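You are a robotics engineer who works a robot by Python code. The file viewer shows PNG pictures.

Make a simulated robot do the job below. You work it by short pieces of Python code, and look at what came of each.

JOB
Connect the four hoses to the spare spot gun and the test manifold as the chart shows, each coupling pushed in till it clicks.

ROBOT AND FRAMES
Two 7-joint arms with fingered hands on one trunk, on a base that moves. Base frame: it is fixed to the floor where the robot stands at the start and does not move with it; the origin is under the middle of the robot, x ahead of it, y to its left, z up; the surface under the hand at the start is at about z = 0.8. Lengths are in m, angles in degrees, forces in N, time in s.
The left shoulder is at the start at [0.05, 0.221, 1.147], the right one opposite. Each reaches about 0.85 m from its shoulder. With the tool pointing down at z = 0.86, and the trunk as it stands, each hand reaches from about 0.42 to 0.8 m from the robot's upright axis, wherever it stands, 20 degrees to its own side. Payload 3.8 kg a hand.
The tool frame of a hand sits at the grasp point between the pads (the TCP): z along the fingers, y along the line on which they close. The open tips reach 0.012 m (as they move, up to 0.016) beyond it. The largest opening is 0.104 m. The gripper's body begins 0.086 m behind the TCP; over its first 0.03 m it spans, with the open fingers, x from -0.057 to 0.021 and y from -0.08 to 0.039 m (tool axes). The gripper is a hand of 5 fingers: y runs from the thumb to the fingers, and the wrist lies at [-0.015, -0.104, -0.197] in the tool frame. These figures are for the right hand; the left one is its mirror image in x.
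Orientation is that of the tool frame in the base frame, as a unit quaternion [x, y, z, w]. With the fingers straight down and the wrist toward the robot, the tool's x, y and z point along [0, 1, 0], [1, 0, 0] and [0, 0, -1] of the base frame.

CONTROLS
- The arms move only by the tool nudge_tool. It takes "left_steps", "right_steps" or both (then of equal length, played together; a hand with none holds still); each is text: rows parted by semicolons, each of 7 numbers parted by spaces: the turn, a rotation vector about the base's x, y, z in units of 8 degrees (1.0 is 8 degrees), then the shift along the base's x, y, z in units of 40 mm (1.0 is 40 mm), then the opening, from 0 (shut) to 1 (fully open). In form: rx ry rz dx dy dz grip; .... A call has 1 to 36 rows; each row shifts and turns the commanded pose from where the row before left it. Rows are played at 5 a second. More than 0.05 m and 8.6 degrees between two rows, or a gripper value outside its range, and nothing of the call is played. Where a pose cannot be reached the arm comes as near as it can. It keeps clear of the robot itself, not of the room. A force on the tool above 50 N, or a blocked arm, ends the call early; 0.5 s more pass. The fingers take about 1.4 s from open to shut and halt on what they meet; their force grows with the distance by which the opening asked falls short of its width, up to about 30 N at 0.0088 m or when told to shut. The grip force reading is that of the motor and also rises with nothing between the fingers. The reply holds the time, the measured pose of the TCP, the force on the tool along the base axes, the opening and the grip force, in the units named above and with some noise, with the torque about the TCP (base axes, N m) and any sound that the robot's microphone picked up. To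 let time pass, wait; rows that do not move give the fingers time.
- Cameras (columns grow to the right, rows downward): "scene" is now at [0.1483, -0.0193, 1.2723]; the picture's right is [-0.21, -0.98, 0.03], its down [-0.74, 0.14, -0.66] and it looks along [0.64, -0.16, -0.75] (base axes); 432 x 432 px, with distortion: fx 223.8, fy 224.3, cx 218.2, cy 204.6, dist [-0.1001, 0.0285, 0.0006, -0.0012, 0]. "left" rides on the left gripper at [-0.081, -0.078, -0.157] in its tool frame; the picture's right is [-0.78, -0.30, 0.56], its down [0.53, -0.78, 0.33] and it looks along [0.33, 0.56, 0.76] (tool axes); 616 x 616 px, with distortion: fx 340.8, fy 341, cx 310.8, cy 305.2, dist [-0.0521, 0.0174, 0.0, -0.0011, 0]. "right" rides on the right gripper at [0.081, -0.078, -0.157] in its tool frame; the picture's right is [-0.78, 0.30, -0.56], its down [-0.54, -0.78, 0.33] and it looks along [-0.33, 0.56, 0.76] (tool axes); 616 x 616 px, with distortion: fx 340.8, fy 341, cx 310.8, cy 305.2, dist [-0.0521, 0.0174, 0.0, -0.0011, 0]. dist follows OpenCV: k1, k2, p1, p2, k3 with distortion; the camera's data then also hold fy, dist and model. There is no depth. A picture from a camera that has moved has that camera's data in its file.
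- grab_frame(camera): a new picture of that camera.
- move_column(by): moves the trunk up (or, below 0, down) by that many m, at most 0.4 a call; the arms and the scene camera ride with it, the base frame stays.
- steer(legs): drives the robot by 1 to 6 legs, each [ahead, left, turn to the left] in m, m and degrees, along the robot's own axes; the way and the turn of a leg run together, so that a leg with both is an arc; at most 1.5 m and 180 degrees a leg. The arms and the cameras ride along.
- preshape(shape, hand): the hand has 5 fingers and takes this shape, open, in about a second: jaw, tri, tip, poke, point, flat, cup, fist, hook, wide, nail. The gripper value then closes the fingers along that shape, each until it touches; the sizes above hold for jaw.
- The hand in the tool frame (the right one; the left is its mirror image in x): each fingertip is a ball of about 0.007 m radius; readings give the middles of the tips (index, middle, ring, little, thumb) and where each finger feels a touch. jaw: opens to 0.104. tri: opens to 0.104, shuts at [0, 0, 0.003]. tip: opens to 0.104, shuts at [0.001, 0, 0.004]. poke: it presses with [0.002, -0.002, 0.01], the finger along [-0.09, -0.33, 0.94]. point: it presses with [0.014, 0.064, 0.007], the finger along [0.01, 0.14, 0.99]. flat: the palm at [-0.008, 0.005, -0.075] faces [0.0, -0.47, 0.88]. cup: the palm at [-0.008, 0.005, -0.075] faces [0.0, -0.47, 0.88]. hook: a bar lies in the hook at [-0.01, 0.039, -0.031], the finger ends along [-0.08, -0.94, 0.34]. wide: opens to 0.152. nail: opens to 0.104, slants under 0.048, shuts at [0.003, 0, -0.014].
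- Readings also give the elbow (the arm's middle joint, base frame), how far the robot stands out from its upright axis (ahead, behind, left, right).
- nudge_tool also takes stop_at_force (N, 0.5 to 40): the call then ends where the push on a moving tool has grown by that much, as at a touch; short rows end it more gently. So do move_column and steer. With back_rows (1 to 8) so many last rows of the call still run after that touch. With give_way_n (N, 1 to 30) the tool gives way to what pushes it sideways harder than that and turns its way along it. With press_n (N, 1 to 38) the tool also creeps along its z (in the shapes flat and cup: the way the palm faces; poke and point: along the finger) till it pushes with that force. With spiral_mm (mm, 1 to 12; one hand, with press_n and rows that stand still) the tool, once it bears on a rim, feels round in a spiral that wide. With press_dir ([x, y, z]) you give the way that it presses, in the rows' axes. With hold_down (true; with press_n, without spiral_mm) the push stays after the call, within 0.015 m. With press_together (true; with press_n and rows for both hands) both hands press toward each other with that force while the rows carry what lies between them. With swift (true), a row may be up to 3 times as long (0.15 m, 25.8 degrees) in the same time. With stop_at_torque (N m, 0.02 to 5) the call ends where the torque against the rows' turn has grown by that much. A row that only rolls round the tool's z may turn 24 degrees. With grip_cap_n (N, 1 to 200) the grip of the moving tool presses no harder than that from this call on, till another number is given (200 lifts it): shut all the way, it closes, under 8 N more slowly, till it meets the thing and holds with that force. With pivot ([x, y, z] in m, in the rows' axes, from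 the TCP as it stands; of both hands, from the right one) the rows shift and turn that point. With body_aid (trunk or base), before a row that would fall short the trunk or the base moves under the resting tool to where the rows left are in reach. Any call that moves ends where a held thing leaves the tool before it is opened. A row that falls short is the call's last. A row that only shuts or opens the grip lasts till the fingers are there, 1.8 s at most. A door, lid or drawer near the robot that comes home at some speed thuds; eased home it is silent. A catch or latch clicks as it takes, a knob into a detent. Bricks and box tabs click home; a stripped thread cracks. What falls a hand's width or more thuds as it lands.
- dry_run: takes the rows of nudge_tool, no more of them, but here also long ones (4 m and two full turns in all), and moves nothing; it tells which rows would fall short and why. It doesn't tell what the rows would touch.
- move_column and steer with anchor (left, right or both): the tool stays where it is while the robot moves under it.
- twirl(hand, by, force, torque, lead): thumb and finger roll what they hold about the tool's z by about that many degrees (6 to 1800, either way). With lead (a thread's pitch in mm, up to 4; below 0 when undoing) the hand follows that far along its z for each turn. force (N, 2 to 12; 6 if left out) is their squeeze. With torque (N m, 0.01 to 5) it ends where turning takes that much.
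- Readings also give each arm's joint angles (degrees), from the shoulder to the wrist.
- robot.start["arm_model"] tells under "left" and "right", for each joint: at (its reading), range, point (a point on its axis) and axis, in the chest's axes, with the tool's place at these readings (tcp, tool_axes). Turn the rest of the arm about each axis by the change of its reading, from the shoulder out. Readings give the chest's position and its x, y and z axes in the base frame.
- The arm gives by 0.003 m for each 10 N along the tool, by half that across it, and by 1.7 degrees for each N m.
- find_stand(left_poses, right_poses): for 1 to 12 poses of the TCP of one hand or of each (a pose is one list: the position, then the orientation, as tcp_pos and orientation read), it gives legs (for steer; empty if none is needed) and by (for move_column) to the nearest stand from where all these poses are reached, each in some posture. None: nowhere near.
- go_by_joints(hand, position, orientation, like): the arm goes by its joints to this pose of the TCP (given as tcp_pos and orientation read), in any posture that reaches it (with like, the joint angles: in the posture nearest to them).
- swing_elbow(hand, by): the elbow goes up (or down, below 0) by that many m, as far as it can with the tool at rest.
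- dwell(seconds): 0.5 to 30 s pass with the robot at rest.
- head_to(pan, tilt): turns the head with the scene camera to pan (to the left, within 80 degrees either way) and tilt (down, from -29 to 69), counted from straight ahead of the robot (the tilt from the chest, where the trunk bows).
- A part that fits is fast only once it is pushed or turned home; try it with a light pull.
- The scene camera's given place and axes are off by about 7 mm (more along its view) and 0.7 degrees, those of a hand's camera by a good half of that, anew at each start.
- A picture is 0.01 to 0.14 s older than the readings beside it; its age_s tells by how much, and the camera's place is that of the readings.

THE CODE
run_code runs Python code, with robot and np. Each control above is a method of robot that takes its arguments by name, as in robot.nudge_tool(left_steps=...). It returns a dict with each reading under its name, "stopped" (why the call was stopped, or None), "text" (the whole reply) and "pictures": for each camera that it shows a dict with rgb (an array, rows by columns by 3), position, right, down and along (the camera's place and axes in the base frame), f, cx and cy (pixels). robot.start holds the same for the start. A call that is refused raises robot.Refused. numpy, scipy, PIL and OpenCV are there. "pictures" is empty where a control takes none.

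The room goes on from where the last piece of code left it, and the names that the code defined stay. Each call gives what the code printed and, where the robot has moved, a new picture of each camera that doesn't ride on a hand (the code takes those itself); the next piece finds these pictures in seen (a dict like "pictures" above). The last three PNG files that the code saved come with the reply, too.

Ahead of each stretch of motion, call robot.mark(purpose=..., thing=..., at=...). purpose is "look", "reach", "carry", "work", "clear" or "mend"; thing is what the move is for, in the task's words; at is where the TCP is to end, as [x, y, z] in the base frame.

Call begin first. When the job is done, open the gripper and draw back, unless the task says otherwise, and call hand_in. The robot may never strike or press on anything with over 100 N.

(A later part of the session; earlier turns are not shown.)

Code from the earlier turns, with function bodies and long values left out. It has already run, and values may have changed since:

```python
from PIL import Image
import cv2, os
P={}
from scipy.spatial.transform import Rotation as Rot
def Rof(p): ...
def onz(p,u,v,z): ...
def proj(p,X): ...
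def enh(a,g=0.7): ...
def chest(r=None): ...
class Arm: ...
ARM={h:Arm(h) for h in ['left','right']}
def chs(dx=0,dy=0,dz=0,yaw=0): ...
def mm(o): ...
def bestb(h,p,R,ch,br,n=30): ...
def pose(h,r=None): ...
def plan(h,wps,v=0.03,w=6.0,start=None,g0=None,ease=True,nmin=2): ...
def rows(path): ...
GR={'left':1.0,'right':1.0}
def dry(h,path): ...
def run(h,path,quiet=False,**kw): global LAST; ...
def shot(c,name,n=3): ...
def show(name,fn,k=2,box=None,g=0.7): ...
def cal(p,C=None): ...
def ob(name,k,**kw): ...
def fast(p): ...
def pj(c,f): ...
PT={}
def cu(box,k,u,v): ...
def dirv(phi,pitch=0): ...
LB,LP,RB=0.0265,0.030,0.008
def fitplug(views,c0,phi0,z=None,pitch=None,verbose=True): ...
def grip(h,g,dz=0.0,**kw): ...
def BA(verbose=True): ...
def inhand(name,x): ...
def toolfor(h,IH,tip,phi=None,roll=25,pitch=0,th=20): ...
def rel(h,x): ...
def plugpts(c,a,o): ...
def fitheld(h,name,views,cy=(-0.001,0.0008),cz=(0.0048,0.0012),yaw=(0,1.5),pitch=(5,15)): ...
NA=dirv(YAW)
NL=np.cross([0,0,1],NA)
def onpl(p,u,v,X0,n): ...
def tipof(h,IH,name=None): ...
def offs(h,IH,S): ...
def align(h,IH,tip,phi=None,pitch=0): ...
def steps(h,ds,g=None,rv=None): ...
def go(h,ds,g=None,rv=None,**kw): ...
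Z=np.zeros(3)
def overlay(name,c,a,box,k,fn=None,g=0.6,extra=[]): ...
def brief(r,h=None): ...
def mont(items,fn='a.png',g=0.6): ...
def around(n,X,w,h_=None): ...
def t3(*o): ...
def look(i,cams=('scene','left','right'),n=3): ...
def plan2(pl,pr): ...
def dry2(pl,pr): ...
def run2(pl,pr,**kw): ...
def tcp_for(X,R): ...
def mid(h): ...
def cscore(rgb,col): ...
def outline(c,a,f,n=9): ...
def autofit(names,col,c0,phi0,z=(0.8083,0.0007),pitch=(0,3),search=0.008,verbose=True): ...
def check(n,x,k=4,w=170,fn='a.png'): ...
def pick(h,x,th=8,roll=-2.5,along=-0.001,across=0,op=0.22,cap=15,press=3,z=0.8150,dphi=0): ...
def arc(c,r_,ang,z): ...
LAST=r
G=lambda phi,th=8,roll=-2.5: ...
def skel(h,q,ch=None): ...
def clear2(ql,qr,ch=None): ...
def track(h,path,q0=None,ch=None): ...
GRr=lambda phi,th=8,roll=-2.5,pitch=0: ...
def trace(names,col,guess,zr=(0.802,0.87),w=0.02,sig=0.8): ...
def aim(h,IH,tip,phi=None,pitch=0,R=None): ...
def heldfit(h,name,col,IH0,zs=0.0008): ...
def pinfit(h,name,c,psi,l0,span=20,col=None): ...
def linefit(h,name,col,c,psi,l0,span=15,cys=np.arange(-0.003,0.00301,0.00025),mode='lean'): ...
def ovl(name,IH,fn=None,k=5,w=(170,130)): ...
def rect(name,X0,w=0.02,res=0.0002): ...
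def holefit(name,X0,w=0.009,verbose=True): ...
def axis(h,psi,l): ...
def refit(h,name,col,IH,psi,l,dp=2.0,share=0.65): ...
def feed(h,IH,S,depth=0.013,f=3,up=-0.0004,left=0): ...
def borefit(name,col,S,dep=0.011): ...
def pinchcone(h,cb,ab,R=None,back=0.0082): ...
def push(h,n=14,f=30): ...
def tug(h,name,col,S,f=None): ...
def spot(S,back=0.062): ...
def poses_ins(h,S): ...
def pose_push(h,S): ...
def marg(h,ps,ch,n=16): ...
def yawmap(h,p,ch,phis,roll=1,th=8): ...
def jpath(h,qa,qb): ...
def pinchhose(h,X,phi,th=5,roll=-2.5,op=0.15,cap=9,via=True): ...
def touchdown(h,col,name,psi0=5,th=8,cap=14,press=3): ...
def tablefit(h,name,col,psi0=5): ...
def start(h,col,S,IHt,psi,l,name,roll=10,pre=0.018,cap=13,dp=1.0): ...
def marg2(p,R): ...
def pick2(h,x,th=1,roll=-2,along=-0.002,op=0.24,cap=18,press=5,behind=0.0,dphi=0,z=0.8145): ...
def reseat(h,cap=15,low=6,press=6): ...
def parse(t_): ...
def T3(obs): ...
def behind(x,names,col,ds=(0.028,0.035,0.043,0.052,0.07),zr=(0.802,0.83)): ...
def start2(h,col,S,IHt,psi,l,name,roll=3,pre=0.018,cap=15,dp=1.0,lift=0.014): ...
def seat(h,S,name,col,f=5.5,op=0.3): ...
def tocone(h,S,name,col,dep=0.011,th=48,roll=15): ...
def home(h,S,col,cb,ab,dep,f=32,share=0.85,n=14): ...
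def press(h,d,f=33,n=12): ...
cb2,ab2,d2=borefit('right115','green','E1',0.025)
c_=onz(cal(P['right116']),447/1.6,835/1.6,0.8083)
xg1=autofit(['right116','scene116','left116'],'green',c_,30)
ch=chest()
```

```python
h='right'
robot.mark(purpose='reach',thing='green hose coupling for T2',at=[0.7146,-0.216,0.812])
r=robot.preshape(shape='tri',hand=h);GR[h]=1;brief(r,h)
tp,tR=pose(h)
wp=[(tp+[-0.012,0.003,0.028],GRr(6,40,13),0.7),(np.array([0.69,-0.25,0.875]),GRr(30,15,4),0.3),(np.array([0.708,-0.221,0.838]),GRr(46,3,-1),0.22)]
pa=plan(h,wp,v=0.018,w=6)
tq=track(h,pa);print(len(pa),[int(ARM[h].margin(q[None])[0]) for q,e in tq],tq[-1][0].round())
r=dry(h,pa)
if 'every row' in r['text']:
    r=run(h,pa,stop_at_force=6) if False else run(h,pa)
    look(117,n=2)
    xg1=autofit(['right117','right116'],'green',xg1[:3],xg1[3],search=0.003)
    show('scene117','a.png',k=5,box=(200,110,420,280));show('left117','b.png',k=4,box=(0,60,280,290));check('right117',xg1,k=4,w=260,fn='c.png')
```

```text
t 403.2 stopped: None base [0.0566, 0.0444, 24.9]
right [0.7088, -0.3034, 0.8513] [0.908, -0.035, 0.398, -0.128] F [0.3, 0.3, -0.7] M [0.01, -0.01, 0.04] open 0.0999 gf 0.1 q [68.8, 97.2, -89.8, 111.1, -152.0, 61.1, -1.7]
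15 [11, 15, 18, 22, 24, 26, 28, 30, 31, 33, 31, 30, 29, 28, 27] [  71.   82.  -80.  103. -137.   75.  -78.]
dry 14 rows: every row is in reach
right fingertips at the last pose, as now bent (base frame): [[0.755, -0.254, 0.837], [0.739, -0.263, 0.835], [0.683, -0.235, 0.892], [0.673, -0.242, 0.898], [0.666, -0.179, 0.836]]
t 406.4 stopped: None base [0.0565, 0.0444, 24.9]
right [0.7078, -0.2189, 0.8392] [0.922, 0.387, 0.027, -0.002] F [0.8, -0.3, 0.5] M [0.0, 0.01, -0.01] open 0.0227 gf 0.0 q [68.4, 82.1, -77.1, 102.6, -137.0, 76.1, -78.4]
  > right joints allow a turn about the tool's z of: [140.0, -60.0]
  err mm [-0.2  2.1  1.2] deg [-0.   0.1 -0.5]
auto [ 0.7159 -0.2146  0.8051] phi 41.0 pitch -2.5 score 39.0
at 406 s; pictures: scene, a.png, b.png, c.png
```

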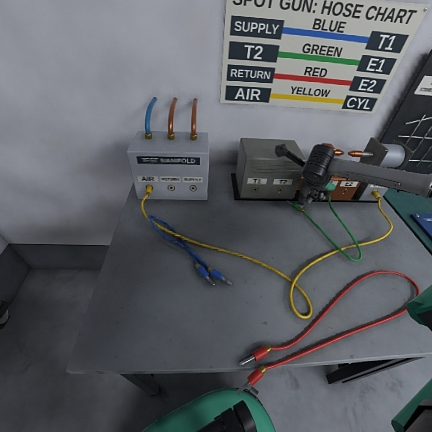

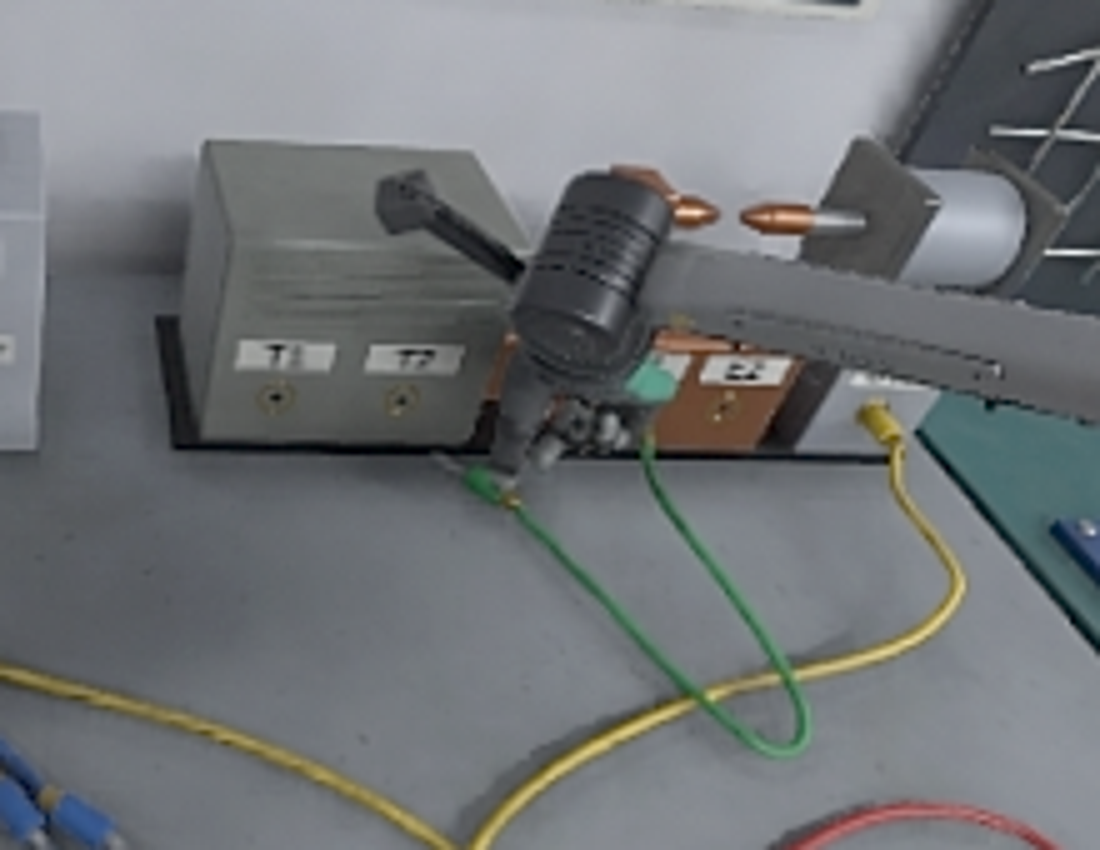

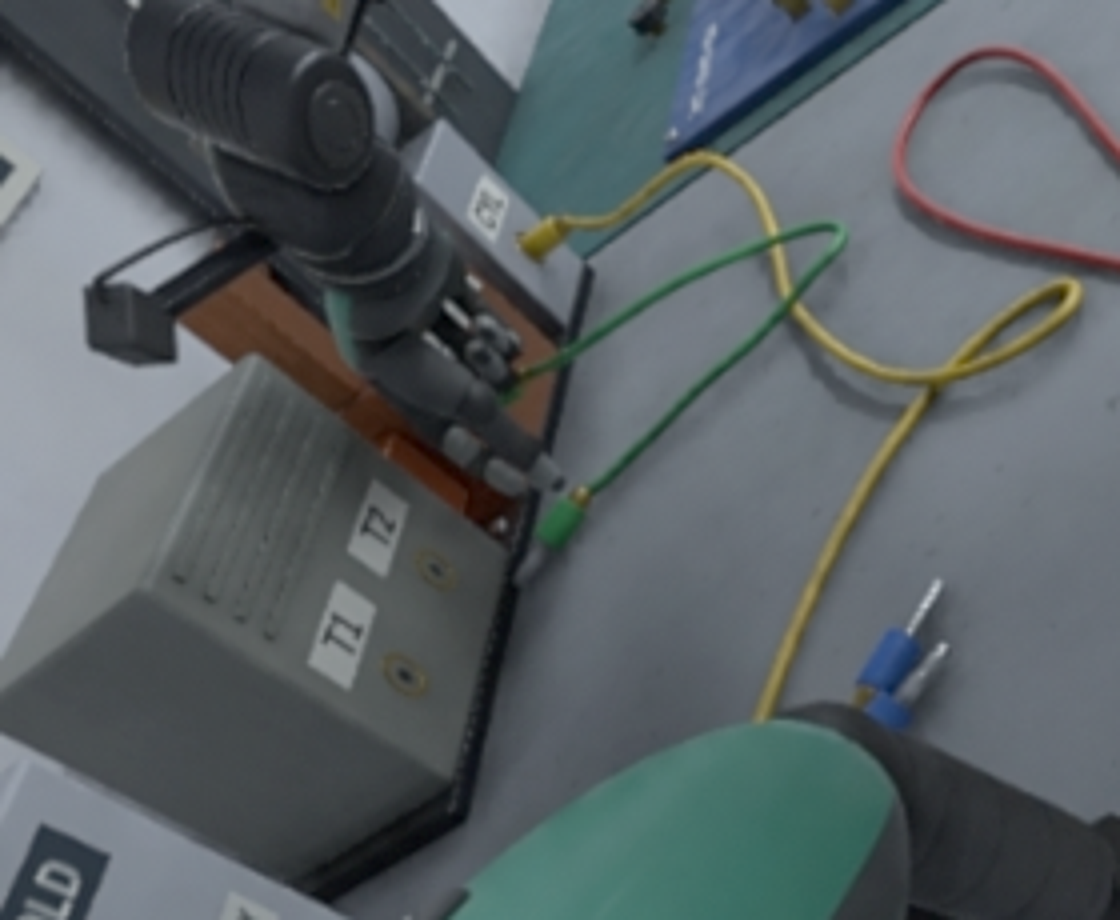

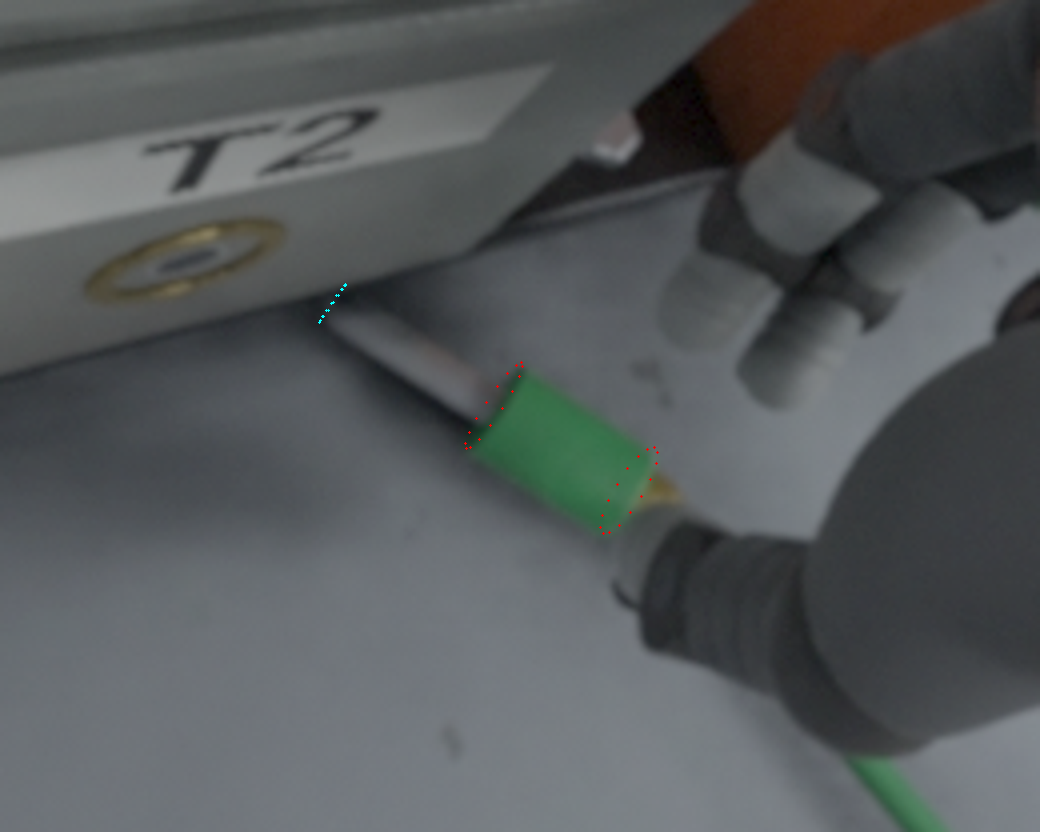

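```python
xg1=np.array([0.7158,-0.2145,0.8075,41.0,0])
r=pick2('right',xg1,th=1,roll=-2,along=-0.002,op=0.22,cap=17,press=5,dphi=4)
shot('right','right118',2)
IHt,psi,l=tablefit('right','right118','green',psi0=0)
ovl('right118',IHt,'a.png');print(r['right_fingertips'],r.get('right_touch'))
```

```text
stop None err [-0.3  1.4  0.2] F [0.1, -0.3, 0.3]
t 409.7 stopped: None base [0.0565, 0.0444, 24.9]
right [0.7145, -0.2168, 0.8109] [0.922, 0.386, 0.017, 0.012] F [-0.5, 0.3, 5.0] M [0.04, 0.03, -0.03] open 0.0187 gf 16.8 q [66.5, 77.7, -78.3, 98.0, -139.9, 75.6, -77.4]
  > left_mean force: [0.13, -0.04, 0.11]
  > right_mean force: [-1.17, 0.36, 3.31]
  > right_touch: [[0.0084, 0.0095, 0.0036], [-0.0097, 0.01, 0.002], -, -, [0.0011, -0.0072, 0.0025]]
  > right joints allow a turn about the tool's z of: [110.0, -60.0]
tips along/across/up [[6.8, -14.8, 0.4], [-10.4, -16.3, 1.0], [-2.6, 9.1, 2.4]]
auto [ 0.7194 -0.2147  0.8083] phi 48.0 pitch -0.0 score 18.3
  line right118: centre y 1.9 yaw -2.0 lean 1.2 score 1.86
  centre [4.9 1.9 2.7]
[[0.0081, 0.0145, 0.0037], [-0.0091, 0.0147, 0.0027], [-0.026, -0.0053, -0.0648], [-0.0367, -0.0061, -0.0697], [0.0006, -0.01, 0.0007]] [[0.0084, 0.0095, 0.0036], [-0.0097, 0.01, 0.002], None, None, [0.0011, -0.0072, 0.0025]]
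at 410 s; pictures: scene, a.png
```

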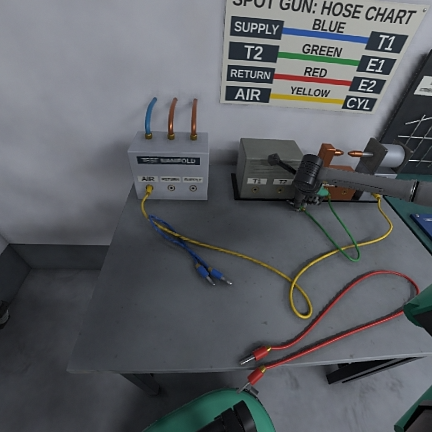

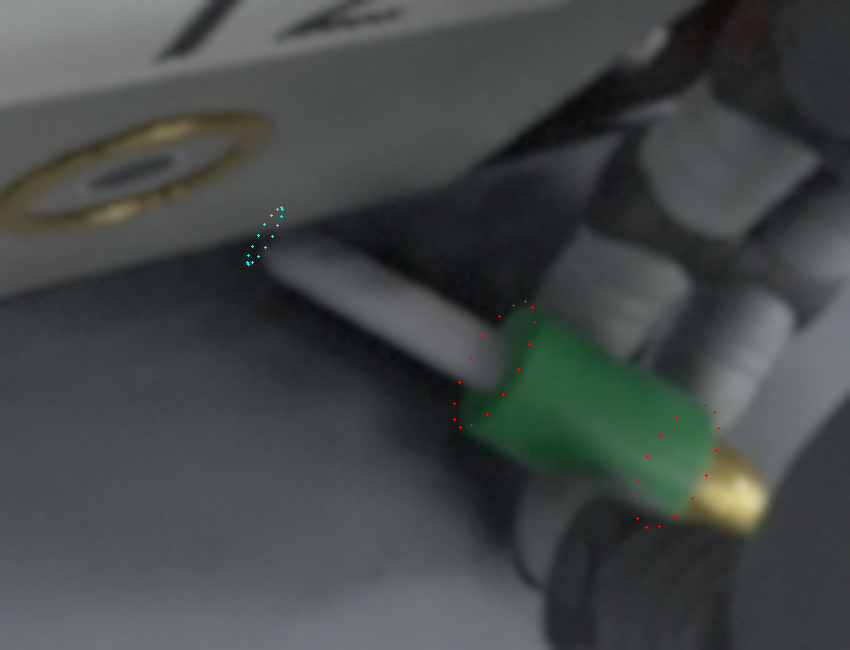

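```python
robot.mark(purpose='mend',thing='green hose coupling for T2, better grip',at=[0.717,-0.214,0.811])
a=dirv(45)
r=robot.nudge_tool(right_steps=steps(h,[[0,0,0.002]],0.2)+'; '+steps(h,[a*0.002,a*0.0015],0.2));GR[h]=0.2
print(pose(h)[0],r['right_contact_force'])
r=robot.nudge_tool(right_steps=steps(h,[Z,Z],0.18)+'; '+steps(h,[Z,Z],0),grip_cap_n=17,press_n=5,press_dir=[0,0,-1]);GR[h]=0;brief(r,h)
shot('right','right119',2)
IHt,psi,l=tablefit('right','right119','green',psi0=0)
ovl('right119',IHt,'a.png');print(r['right_fingertips'],r.get('right_touch'))
```

```text
[ 0.7145 -0.2168  0.8109] [-1.5, -0.6, 3.7]
t 412.4 stopped: None base [0.0565, 0.0444, 24.9]
right [0.7181, -0.2146, 0.8115] [0.922, 0.387, 0.017, 0.012] F [-0.4, 0.1, 3.8] M [0.07, 0.05, -0.03] open 0.0176 gf 16.7 q [66.6, 77.2, -78.1, 97.6, -139.8, 75.8, -77.7]
  > left_mean force: [-0.08, 0.04, -0.2]
  > right_mean force: [-1.97, 0.05, 4.61]
  > right_touch: [[0.0078, 0.0098, 0.0029], [-0.0095, 0.0094, 0.0023], -, -, [0.0004, -0.0078, 0.0048]]
  > right joints allow a turn about the tool's z of: [110.0, -60.0]
auto [ 0.7199 -0.2158  0.8084] phi 49.2 pitch 0.1 score 17.9
  line right119: centre y 1.8 yaw -2.5 lean 1.1 score 1.84
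  centre [0.3 1.8 3.2]
[[0.0084, 0.0136, 0.0033], [-0.0089, 0.0142, 0.0024], [-0.0251, -0.0056, -0.0645], [-0.0355, -0.0057, -0.0695], [-0.0006, -0.0114, 0.0005]] [[0.0078, 0.0098, 0.0029], [-0.0095, 0.0094, 0.0023], None, None, [0.0004, -0.0078, 0.0048]]
at 412 s; pictures: scene, a.png
```

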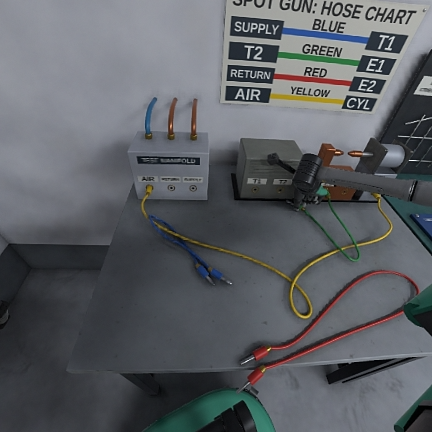

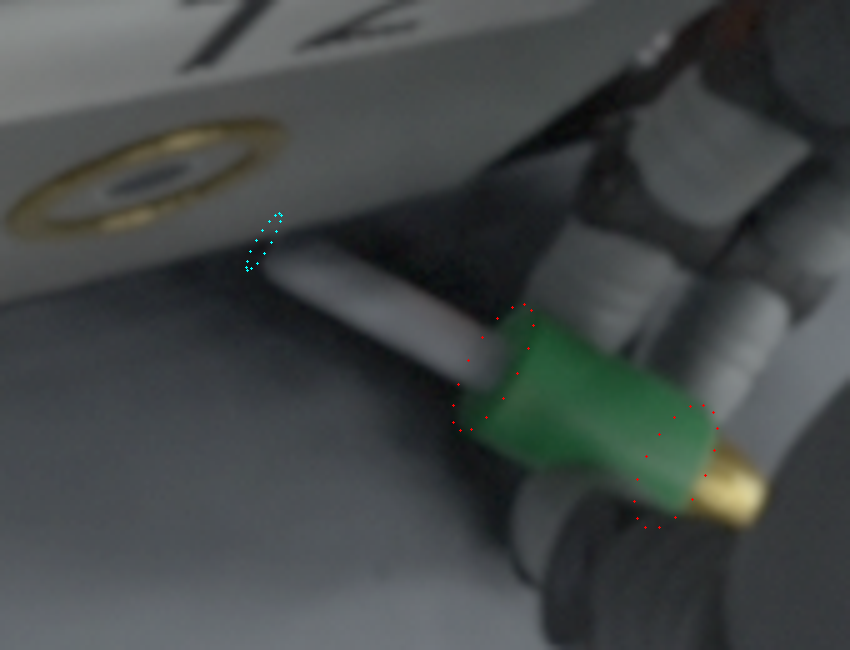

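```python
def camtool(p):
    tp,tR=p['tool'];return tR.T@(np.array(p['position'])-tp),tR.T@Rof(p)
L_=[camtool(P[n]) for n in P if n.startswith('right') and 'tool' in P[n]]
CT={'right':(np.median([a for a,b in L_],0),Rot.from_matrix([b for a,b in L_]).mean().as_matrix())};print(CT['right'][0])
for n in ('right109','right110','right111a','right111b','right112','right113','right117','right118','right119'):
    a,b=camtool(P[n]);print(n,((a-CT['right'][0])*1e3).round(1),np.degrees(Rot.from_matrix(b@CT['right'][1].T).as_rotvec()).round(2))
mont([('right110',(220,300,390,430),4),('right118',(220,300,390,430),4)],'a.png');mont([('right119',(220,300,390,430),4),('right111a',(220,300,390,430),4)],'b.png')
```

```text
[ 0.0807 -0.078  -0.1567]
right109 [-0.7 -0.4  0.2] [ 0.05 -0.02 -0.08]
right110 [-0.1 -0.1 -0.6] [0.1  0.03 0.11]
right111a [-0.  -0.3 -1. ] [-0.04  0.05 -0.13]
right111b [-0.5  0.6  0.9] [-0.1  -0.1  -0.03]
right112 [ 0.2 -0.1 -0.7] [ 0.01 -0.01  0.05]
right113 [-1.2  2.4 -0.3] [ 0.11 -0.07 -0.1 ]
right117 [-1.2  0.9  0.2] [-0.05 -0.   -0.  ]
right118 [ 1.1 -1.   0.5] [-0.03 -0.04 -0.09]
right119 [-1.9 -0.   0.8] [ 0.02 -0.15 -0.03]
at 412 s; pictures: a.png, b.png
```

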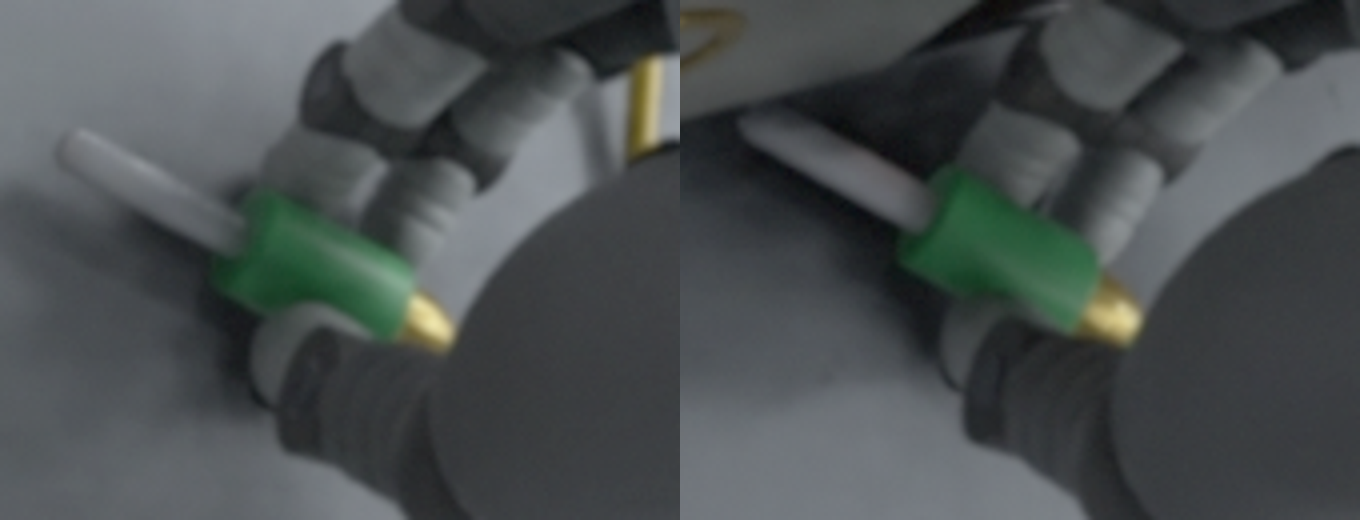

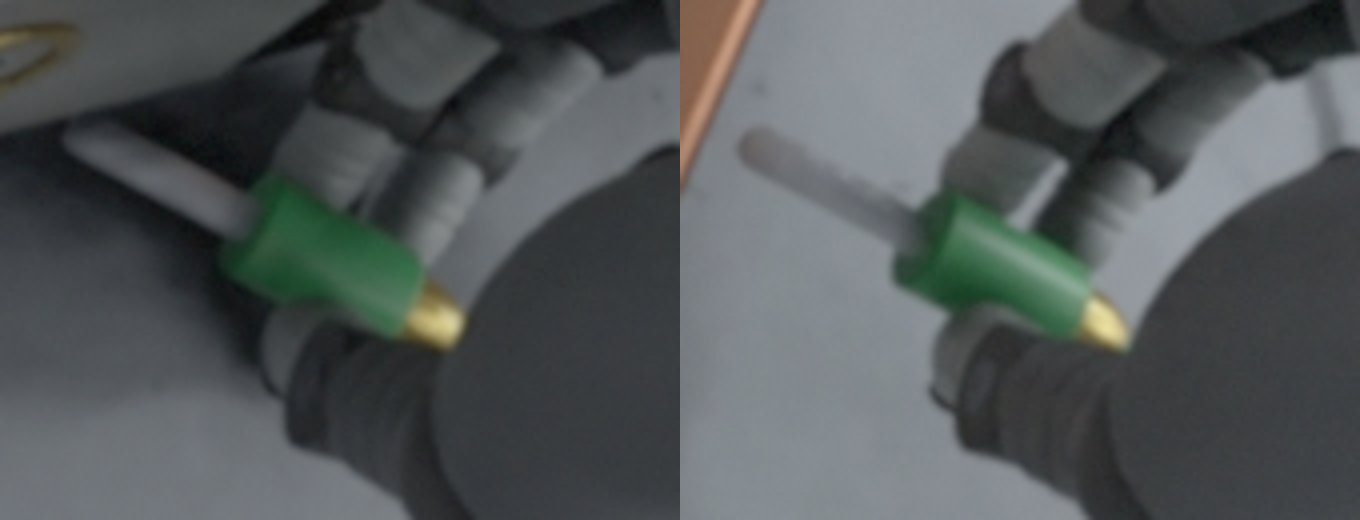

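```python
L_=[camtool(P[n]) for n in P if n.startswith('left') and 'tool' in P[n]]
CT['left']=(np.median([a for a,b in L_],0),Rot.from_matrix([b for a,b in L_]).mean().as_matrix())
def shot(c,name,n=3):
    ps=[robot.grab_frame(camera=c)['pictures'][c] for i in range(n)]
    p=dict(ps[-1]);p['rgb']=np.clip(np.mean([q['rgb'].astype(float) for q in ps],0)+.5,0,255).astype(np.uint8)
    pos=[np.array(q['position'],float) for q in ps]
    if c!='scene':
        tR=Rof(p)@CT[c][1].T;q=pose(c)[0]+tR@CT[c][0]
        if np.linalg.norm(q-np.mean(pos,0))<0.003: pos.append(q)
    p['position']=np.mean(pos,0)
    if c!='scene':
        p['tool']=(p['position']-tR@CT[c][0],tR);LAST[c+'_tcp_pos']=p['tool'][0].round(5).tolist()
    p['cam']=c;P[name]=p;return p
sp=spot('T2',0.115);tp,tR=pose(h)
robot.mark(purpose='carry',thing='green hose coupling to T2',at=[sp[0],sp[1],0.811])
wp=[(np.array([0.685,-0.207,0.8155]),GRr(37,1,-2),0),(np.array([0.65,-0.18,0.8155]),GRr(19,1,-2),0),(np.array([sp[0],sp[1],0.8135]),GRr(-2,1,-2),0)]
pa=plan(h,wp,v=0.016,w=6);print([int(ARM[h].margin(q[None])[0]) for q,e in track(h,pa)])
r=run(h,pa,grip_cap_n=17);print(r['right_fingertips'])
shot('right','right120',1)
if r['right_opening']>0.006:
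    r=reseat(h,cap=17,low=7,press=6)
    shot('right','right121',2);IHt,psi,l=tablefit('right','right121','green',psi0=-3)
    mont([('right120',(220,300,390,430),4),('right121',(220,300,390,430),4)],'b.png');ovl('right121',IHt,'a.png')
```

```text
[24, 24, 24, 24, 25, 21, 15, 10, 7, 5, 3, 2]
t 415.1 stopped: None base [0.0565, 0.0444, 24.9]
right [0.6308, -0.1568, 0.8115] [1.0, -0.022, 0.009, 0.017] F [0.4, -0.7, 2.6] M [-0.01, 0.01, 0.04] open 0.017 gf 17.5 q [65.0, 63.2, -72.9, 97.2, -126.4, 112.8, -31.3]
  > right_touch: [[0.0078, 0.0085, 0.0034], [-0.0096, 0.0115, 0.0044], -, -, [-0.0009, -0.0057, 0.0027]]
  > right joints allow a turn about the tool's z of: [220.0, -120.0]
  err mm [-1.3  0.4 -2. ] deg [ 0.1 -0.1 -0.5]
[[0.0084, 0.0136, 0.0033], [-0.0089, 0.0164, 0.0027], [-0.0246, -0.0038, -0.0653], [-0.0367, -0.0051, -0.0704], [-0.0026, -0.0096, 0.0013]]
low [0.6306, -0.1581, 0.8115] 0.017 [-0.6, -1.9, 6.5]
t 417.2 stopped: None base [0.0565, 0.0445, 24.9]
right [0.6305, -0.1578, 0.8116] [1.0, -0.022, 0.009, 0.017] F [-0.4, -0.6, 3.6] M [0.02, 0.0, 0.05] open 0.015 gf 16.6 q [65.0, 63.3, -72.9, 97.4, -126.3, 112.9, -31.3]
  > left_mean force: [0.1, -0.03, -0.12]
  > right_mean force: [-0.25, -0.26, 4.51]
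  > right_touch: [[0.0085, 0.0093, 0.0025], [-0.0093, 0.0109, 0.0045], -, -, [-0.0002, -0.0065, 0.0037]]
  > right joints allow a turn about the tool's z of: [220.0, -120.0]
[[0.0083, 0.0144, 0.0031], [-0.0075, 0.0143, 0.0038], [-0.0246, -0.0038, -0.0653], [-0.0367, -0.0051, -0.0704], [-0.001, -0.0103, 0.0018]] [ 0.6341 -0.1601  0.8093]
auto [ 0.6327 -0.1611  0.8084] phi 10.9 pitch 0.0 score 14.6
  line right121: centre y 2.4 yaw -7.4 lean 0.6 score 1.48
  centre [2.6 2.4 3.3]
at 417 s; pictures: scene, b.png, a.png
```

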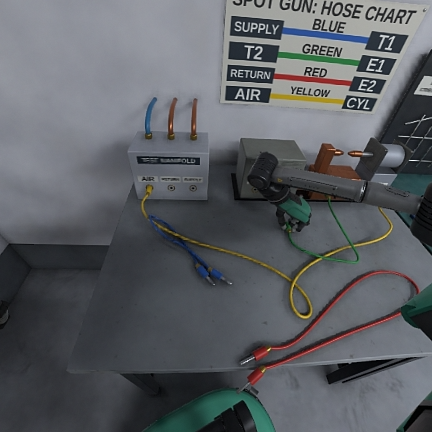

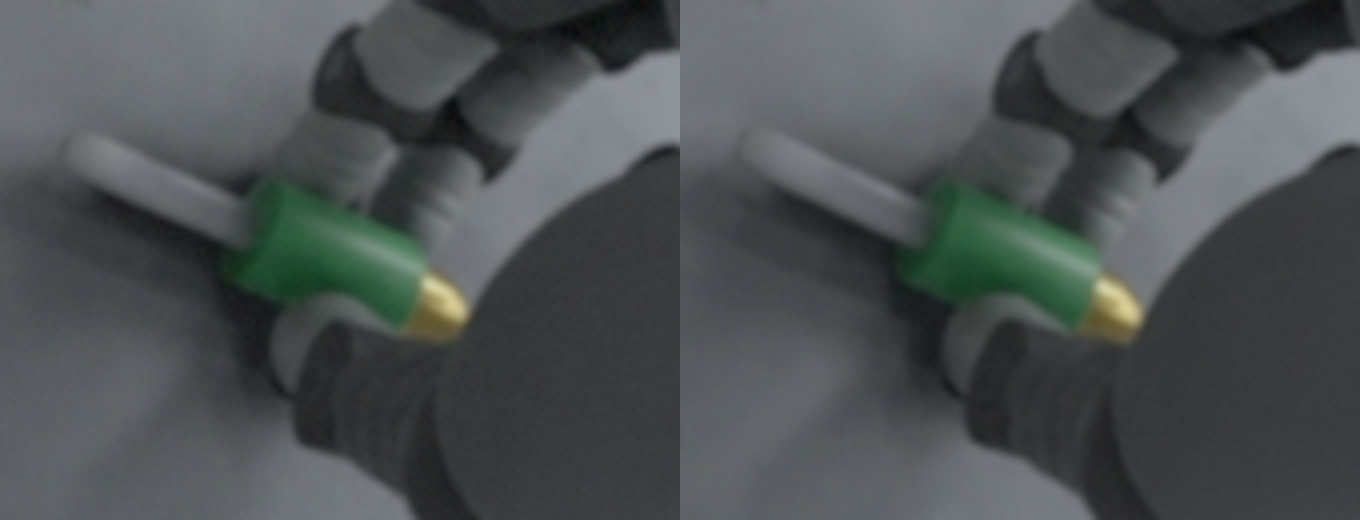

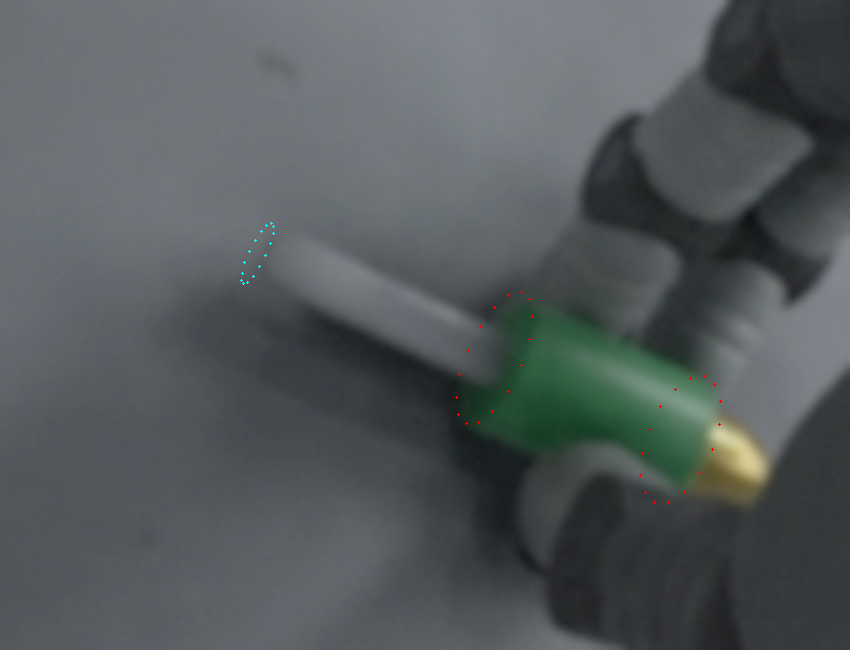

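```python
r=reseat(h,cap=17,low=6,press=12)
shot('right','right122',4);IHt,psi,l=tablefit('right','right122','green',psi0=-5)
def ovl2(name,IH,fn='a.png',k=7,w=(150,110),lo=1,hi=99.5):
    p=cal(P[name]);tp,tR=P[name]['tool'];c=tp+tR@IH[0];a=tR@IH[1];box=around(name,c+a*0.014,*w)
    I=p['rgb'][max(box[1],0):box[3],max(box[0],0):box[2]].astype(float);g=I.mean(-1);a0,a1=np.percentile(g,[lo,hi]);I=np.clip((I-a0*0.8)/(a1-a0*0.8),0,1)**0.8*255
    im=np.ascontiguousarray(np.array(Image.fromarray(I.astype(np.uint8)).resize((I.shape[1]*k,I.shape[0]*k),Image.BICUBIC)))
    n=np.cross(a,c-p['position']);n/=np.linalg.norm(n)
    pts=[c+a*s+n*sg*RB for s in np.linspace(-LB/2,LB/2,9) for sg in (1,-1)]+[c+a*s+n*sg*0.0035 for s in np.linspace(LB/2,LB/2+LP,9) for sg in (1,-1)]
    for q in (proj(p,np.array(pts))-box[:2]+.5)*k: cv2.circle(im,(int(q[0]),int(q[1])),2,(255,0,0),-1)
    im=Image.fromarray(im)
    if fn: im.save(fn)
    return im
ovl2('right122',IHt);print(P['right122']['tool'][0])
```

```text
low [0.6306, -0.1578, 0.8115] 0.0168 [-0.1, -2.0, 12.8]
t 419.6 stopped: None base [0.0565, 0.0444, 24.9]
right [0.6301, -0.1565, 0.8116] [1.0, -0.021, 0.009, 0.016] F [-0.2, 0.3, 4.1] M [0.06, 0.0, 0.03] open 0.0157 gf 17.0 q [65.0, 63.3, -72.8, 97.4, -126.3, 112.8, -31.3]
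  > left_mean force: [-0.04, 0.0, -0.24]
  > right_mean force: [-0.8, -0.55, 6.38]
  > right_touch: [[0.0075, 0.0087, 0.0032], [-0.0088, 0.0097, 0.002], -, -, [0.0003, -0.0084, 0.0044]]
  > right joints allow a turn about the tool's z of: [220.0, -120.0]
[[0.0079, 0.0141, 0.0026], [-0.0093, 0.0146, 0.0032], [-0.025, -0.0044, -0.0652], [-0.0367, -0.0051, -0.0704], [-0.001, -0.0103, 0.0018]] [ 0.6335 -0.1586  0.8095]
auto [ 0.6329 -0.1605  0.8085] phi 3.5 pitch 0.1 score 16.6
  line right122: centre y 2.5 yaw -6.3 lean 1.0 score 1.46
  centre [2.8 2.5 3.1]
[ 0.6301 -0.1578  0.8115]
at 420 s; pictures: scene, a.png
```

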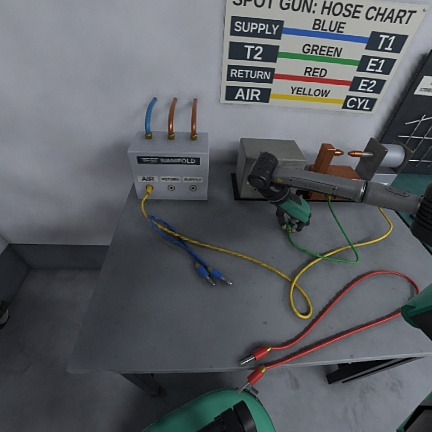

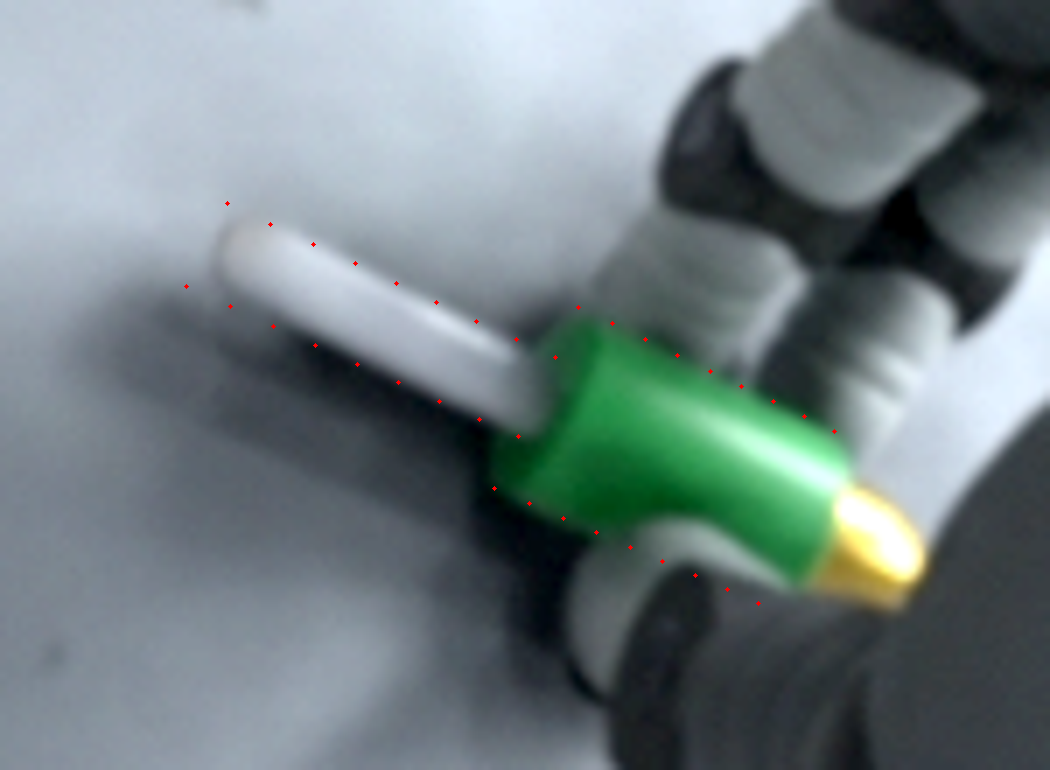

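```python
def ringfit(name,X0,w=0.005,show_=False):
    """centre of a socket's dark hole / light collar in a picture, by a template on the face's plane"""
    im,X,uv=rect(name,X0,0.02,0.0002);f=im.astype(float);g=np.log(f.mean(-1)+10);yel=(np.minimum(f[...,0],f[...,1])-f[...,2])/(f.sum(-1)+30)
    yy,xx=np.mgrid[-68:69,-68:69];rr=np.hypot(xx,yy)*0.2;nm=lambda m:m/m.sum()
    K1=nm((rr>8.8)&(rr<11.8))-nm(((rr>5)&(rr<7.8))|((rr>12.6)&(rr<13.6)));K2=nm((rr>3.8)&(rr<5.5))-nm(rr<3.0)
    A=cv2.filter2D(yel,-1,K1);B=cv2.filter2D(g,-1,K2);n=int(w/0.0002);s=slice(100-n,101+n);o=[]
    for S in (A,B):
        i,j=np.unravel_index(S[s,s].argmax(),S[s,s].shape);i+=100-n;j+=100-n;o.append((uv[i,j].astype(float),round((100-j)*0.2,1),round((100-i)*0.2,1),round(S[i,j],3)))
    p=cal(P[name]);d=X0-p['position'];print(name,'dir',(d/np.linalg.norm(d)).round(2),'L %.2f'%np.linalg.norm(d),'ring',o[0][1:],'hole',o[1][1:]);return o,im
ims=[];obs=[]
for n in ('right107','right117','right118','right119','right121','right122','left117','left104','left84','right94','right95'):
    p=cal(P[n]);u,v=proj(p,PT['T2'])[0]
    if not(5<u<610 and 5<v<610): continue
    o,I=ringfit(n,PT['T2']);I=np.ascontiguousarray(enh(I));cv2.drawMarker(I,(100,100),(255,0,0),cv2.MARKER_CROSS,10,1);ims.append(I)
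Image.fromarray(np.hstack(ims)).save('a.png')
```

```text
right107 dir [ 0.53  0.02 -0.85] L 0.44 ring (np.float64(-0.2), np.float64(0.0), np.float64(0.036)) hole (np.float64(-0.2), np.float64(0.4), np.float64(0.385))
right117 dir [ 0.27 -0.27 -0.93] L 0.17 ring (np.float64(-1.6), np.float64(-1.8), np.float64(0.062)) hole (np.float64(-1.4), np.float64(-1.4), np.float64(0.339))
right118 dir [ 0.26 -0.39 -0.88] L 0.14 ring (np.float64(-0.8), np.float64(-2.2), np.float64(0.069)) hole (np.float64(-0.8), np.float64(-2.0), np.float64(0.403))
right119 dir [ 0.25 -0.39 -0.89] L 0.14 ring (np.float64(-2.8), np.float64(-1.8), np.float64(0.065)) hole (np.float64(-2.8), np.float64(-1.6), np.float64(0.353))
right121 dir [ 0.21 -0.51 -0.83] L 0.15 ring (np.float64(-3.4), np.float64(-3.2), np.float64(0.075)) hole (np.float64(4.6), np.float64(4.0), np.float64(0.418))
right122 dir [ 0.22 -0.51 -0.83] L 0.15 ring (np.float64(-3.8), np.float64(-4.0), np.float64(0.073)) hole (np.float64(4.8), np.float64(2.8), np.float64(0.373))
left117 dir [ 0.62 -0.72 -0.3 ] L 0.84 ring (np.float64(-0.8), np.float64(-0.2), np.float64(0.022)) hole (np.float64(-0.2), np.float64(-0.2), np.float64(0.315))
left104 dir [ 0.62 -0.72 -0.3 ] L 0.84 ring (np.float64(0.0), np.float64(1.6), np.float64(0.023)) hole (np.float64(0.2), np.float64(2.0), np.float64(0.301))
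left84 dir [ 0.84 -0.35 -0.42] L 0.42 ring (np.float64(1.0), np.float64(-0.4), np.float64(0.101)) hole (np.float64(1.2), np.float64(-0.2), np.float64(0.868))
right94 dir [ 0.28 -0.52 -0.8 ] L 0.17 ring (np.float64(-1.8), np.float64(-1.2), np.float64(0.073)) hole (np.float64(-1.4), np.float64(-0.8), np.float64(0.314))
right95 dir [ 0.28 -0.53 -0.8 ] L 0.17 ring (np.float64(-1.4), np.float64(-2.0), np.float64(0.072)) hole (np.float64(-1.0), np.float64(-1.8), np.float64(0.311))
at 420 s; pictures: none, as the robot has not moved
```

```python
PT['T2']=PT['T2']-NL*0.0008-NA*0.0005;PT['T1']=PT['T1']-NA*0.0005
psi=-6.1;IHt=(IHt[0]-IHt[1]*0.0015,axis('right',psi,l))
def refit(h,name,col,IH,psi,l,dp=1.0,share=0.5):
    IHq,_,lq=linefit(h,name,col,IH[0],psi,l,span=16,cys=np.arange(-0.002,0.00201,0.00025));D=l-lq
    pit=dp+share*(D-dp-0.5);psi2=psi+(D-pit)/1.85;print('  -> lean %.1f yaw %.1f'%(l-pit,psi2))
    return (IHq[0],axis(h,psi2,l-pit)),psi2,l-pit
IH=start2('right','green','T2',IHt,psi,l,'right123',roll=9,pre=0.035,cap=17,lift=0.016)
shot('left','left123',1)
if IH is not None:
    a_=ovl2('right123a',IH,None,k=4,w=(170,130));b_=ovl2('right123b',IH,None,k=4,w=(170,130))
    im=Image.new('RGB',(1360,520+560));im.paste(a_,(0,0));im.paste(b_,(680,0))
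    tp,tR=pose('right');im.paste(overlay('left123',tp+tR@IH[0],tR@IH[1],around('left123',PT['T2']-NA*0.02,70,56),10),(0,520));im.save('a.png')
```

```text
t 420.9 stopped: None base [0.0565, 0.0444, 24.9]
right [0.6673, -0.1551, 0.8485] [0.998, -0.035, -0.005, -0.06] F [1.2, -0.4, -0.3] M [-0.04, -0.01, 0.06] open 0.0156 gf 16.8 q [69.0, 63.8, -67.8, 90.6, -120.2, 110.5, -39.2]
  > right_touch: [[0.0073, 0.0091, 0.003], [-0.0085, 0.0098, 0.0032], -, -, [-0.0002, -0.0067, 0.002]]
  > right joints allow a turn about the tool's z of: [220.0, -120.0]
  err mm [ 0.1 -0.8 -3.2] deg [-0.2  0.  -0. ]
[[0.0079, 0.0141, 0.0026], [-0.0087, 0.0139, 0.0025], [-0.025, -0.0044, -0.0652], [-0.0367, -0.0051, -0.0704], [-0.001, -0.0103, 0.0018]] [[0.0073, 0.0091, 0.003], [-0.0085, 0.0098, 0.0032], None, None, [-0.0002, -0.0067, 0.002]]
  line right123a: centre y 2.9 yaw -6.1 lean 1.5 score 0.84
  -> lean 1.0 yaw -6.4
tip vs socket: along -34.8 left -0.5 up -4.2  yaw 0.4 pitch -1.0
t 423.3 stopped: stopped in row 5 (right hand): the force on the tool changed by as much as was asked; the commanded pose now lies on the row's line, as far along as the tool got base [0.0567, 0.0444, 24.9]
right [0.7019, -0.1535, 0.8502] [0.998, -0.034, 0.004, -0.062] F [0.2, -0.1, -0.2] M [0.02, -0.02, 0.04] open 0.0152 gf 16.9 q [71.7, 59.1, -68.3, 81.6, -123.2, 109.3, -43.8]
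  > right_touch: [[0.0076, 0.0094, 0.0034], [-0.0091, 0.0097, 0.0028], -, -, [-0.0001, -0.0061, 0.0016]]
  > right joints allow a turn about the tool's z of: [230.0, -120.0]
  > stopped in row 5 (right hand): the force on the tool changed by as much as was asked; the commanded pose now lies on the row's line, as far along as the tool got
  EXTRA {'stopped in row 5 (right hand)': "the force on the tool changed by as much as was asked; the commanded pose now lies on the row's line, as far along as the tool got"}
  err mm [-13.3  -1.2  -1.1] deg [ 0.1 -0.   0.4]
tip vs socket: along -0.3 left -0.4 up -1.5  yaw 0.4 pitch 0.1
[[0.0079, 0.0141, 0.0026], [-0.0087, 0.0139, 0.0025], [-0.025, -0.0044, -0.0652], [-0.0367, -0.0051, -0.0704], [-0.001, -0.0103, 0.0018]]
at 424 s; pictures: scene, a.png
```

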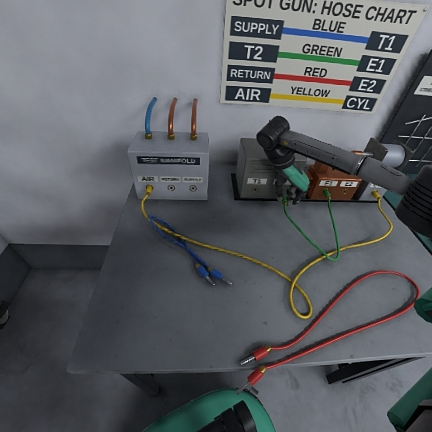

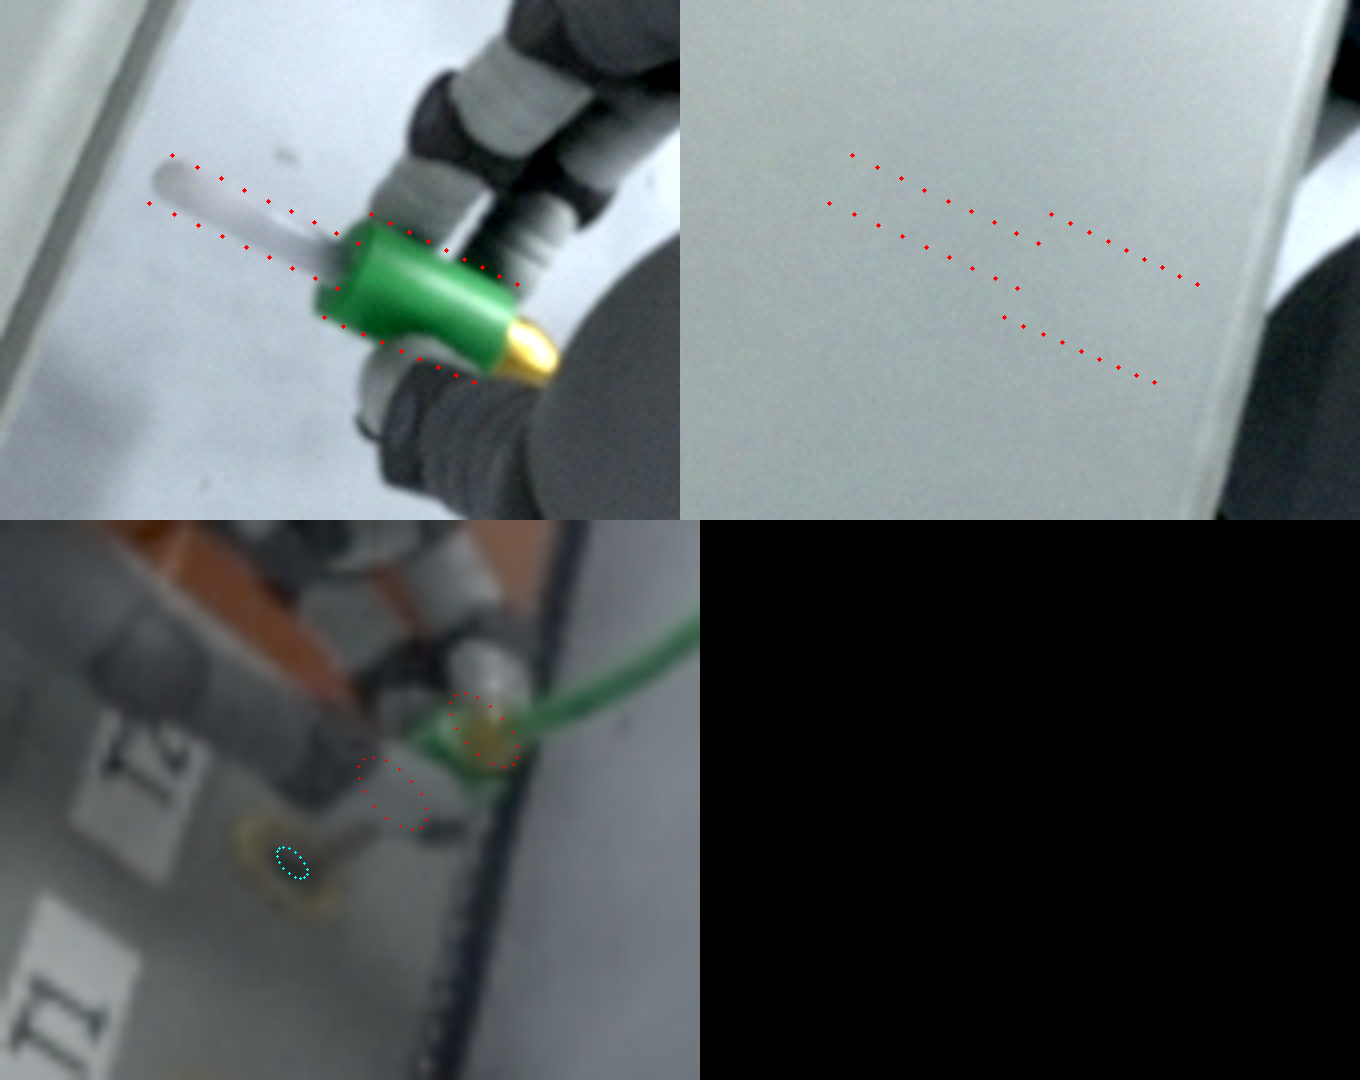

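```python
shot('left','left124',6)
def ovw(name,c,a,X0,w=(44,36),k=22,lo=0.5,hi=99.5,S=None,dots=True):
    p=cal(P[name]);box=around(name,X0,*w)
    I=p['rgb'][box[1]:box[3],box[0]:box[2]].astype(float);g=I.mean(-1);a0,a1=np.percentile(g,[lo,hi]);I=np.clip((I-a0*0.85)/(a1-a0*0.85),0,1)**0.8*255
    im=np.ascontiguousarray(np.array(Image.fromarray(I.astype(np.uint8)).resize((I.shape[1]*k,I.shape[0]*k),Image.BICUBIC)))
    n=np.cross(a,c-p['position']);n/=np.linalg.norm(n)
    pts=[c+a*s+n*sg*RB for s in np.linspace(-LB/2,LB/2,6) for sg in (1,-1)]+[c+a*s+n*sg*0.0035 for s in np.linspace(LB/2,LB/2+LP,7) for sg in (1,-1)]
    if dots:
        for q in (proj(p,np.array(pts))-box[:2]+.5)*k: cv2.circle(im,(int(q[0]),int(q[1])),2,(255,0,0),-1)
    if S:
        t=np.linspace(0,2*np.pi,16,endpoint=False)
        for q in (proj(p,PT[S]+0.0103*(np.outer(np.cos(t),NL)+np.outer(np.sin(t),[0,0,1])))-box[:2]+.5)*k: cv2.circle(im,(int(q[0]),int(q[1])),2,(0,255,255),-1)
    return Image.fromarray(im)
tp,tR=pose('right');ovw('left124',tp+tR@IH[0],tR@IH[1],PT['T2']-NA*0.02,S='T2',k=26).save('a.png')
print(np.mean([robot.grab_frame(camera='right')['pictures']['right']['position'] for i in range(3)],0)-tR@CT['right'][0],tp)
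```

```text
[ 0.702  -0.1518  0.8515] [ 0.7018 -0.1528  0.851 ]
at 424 s; pictures: a.png
```

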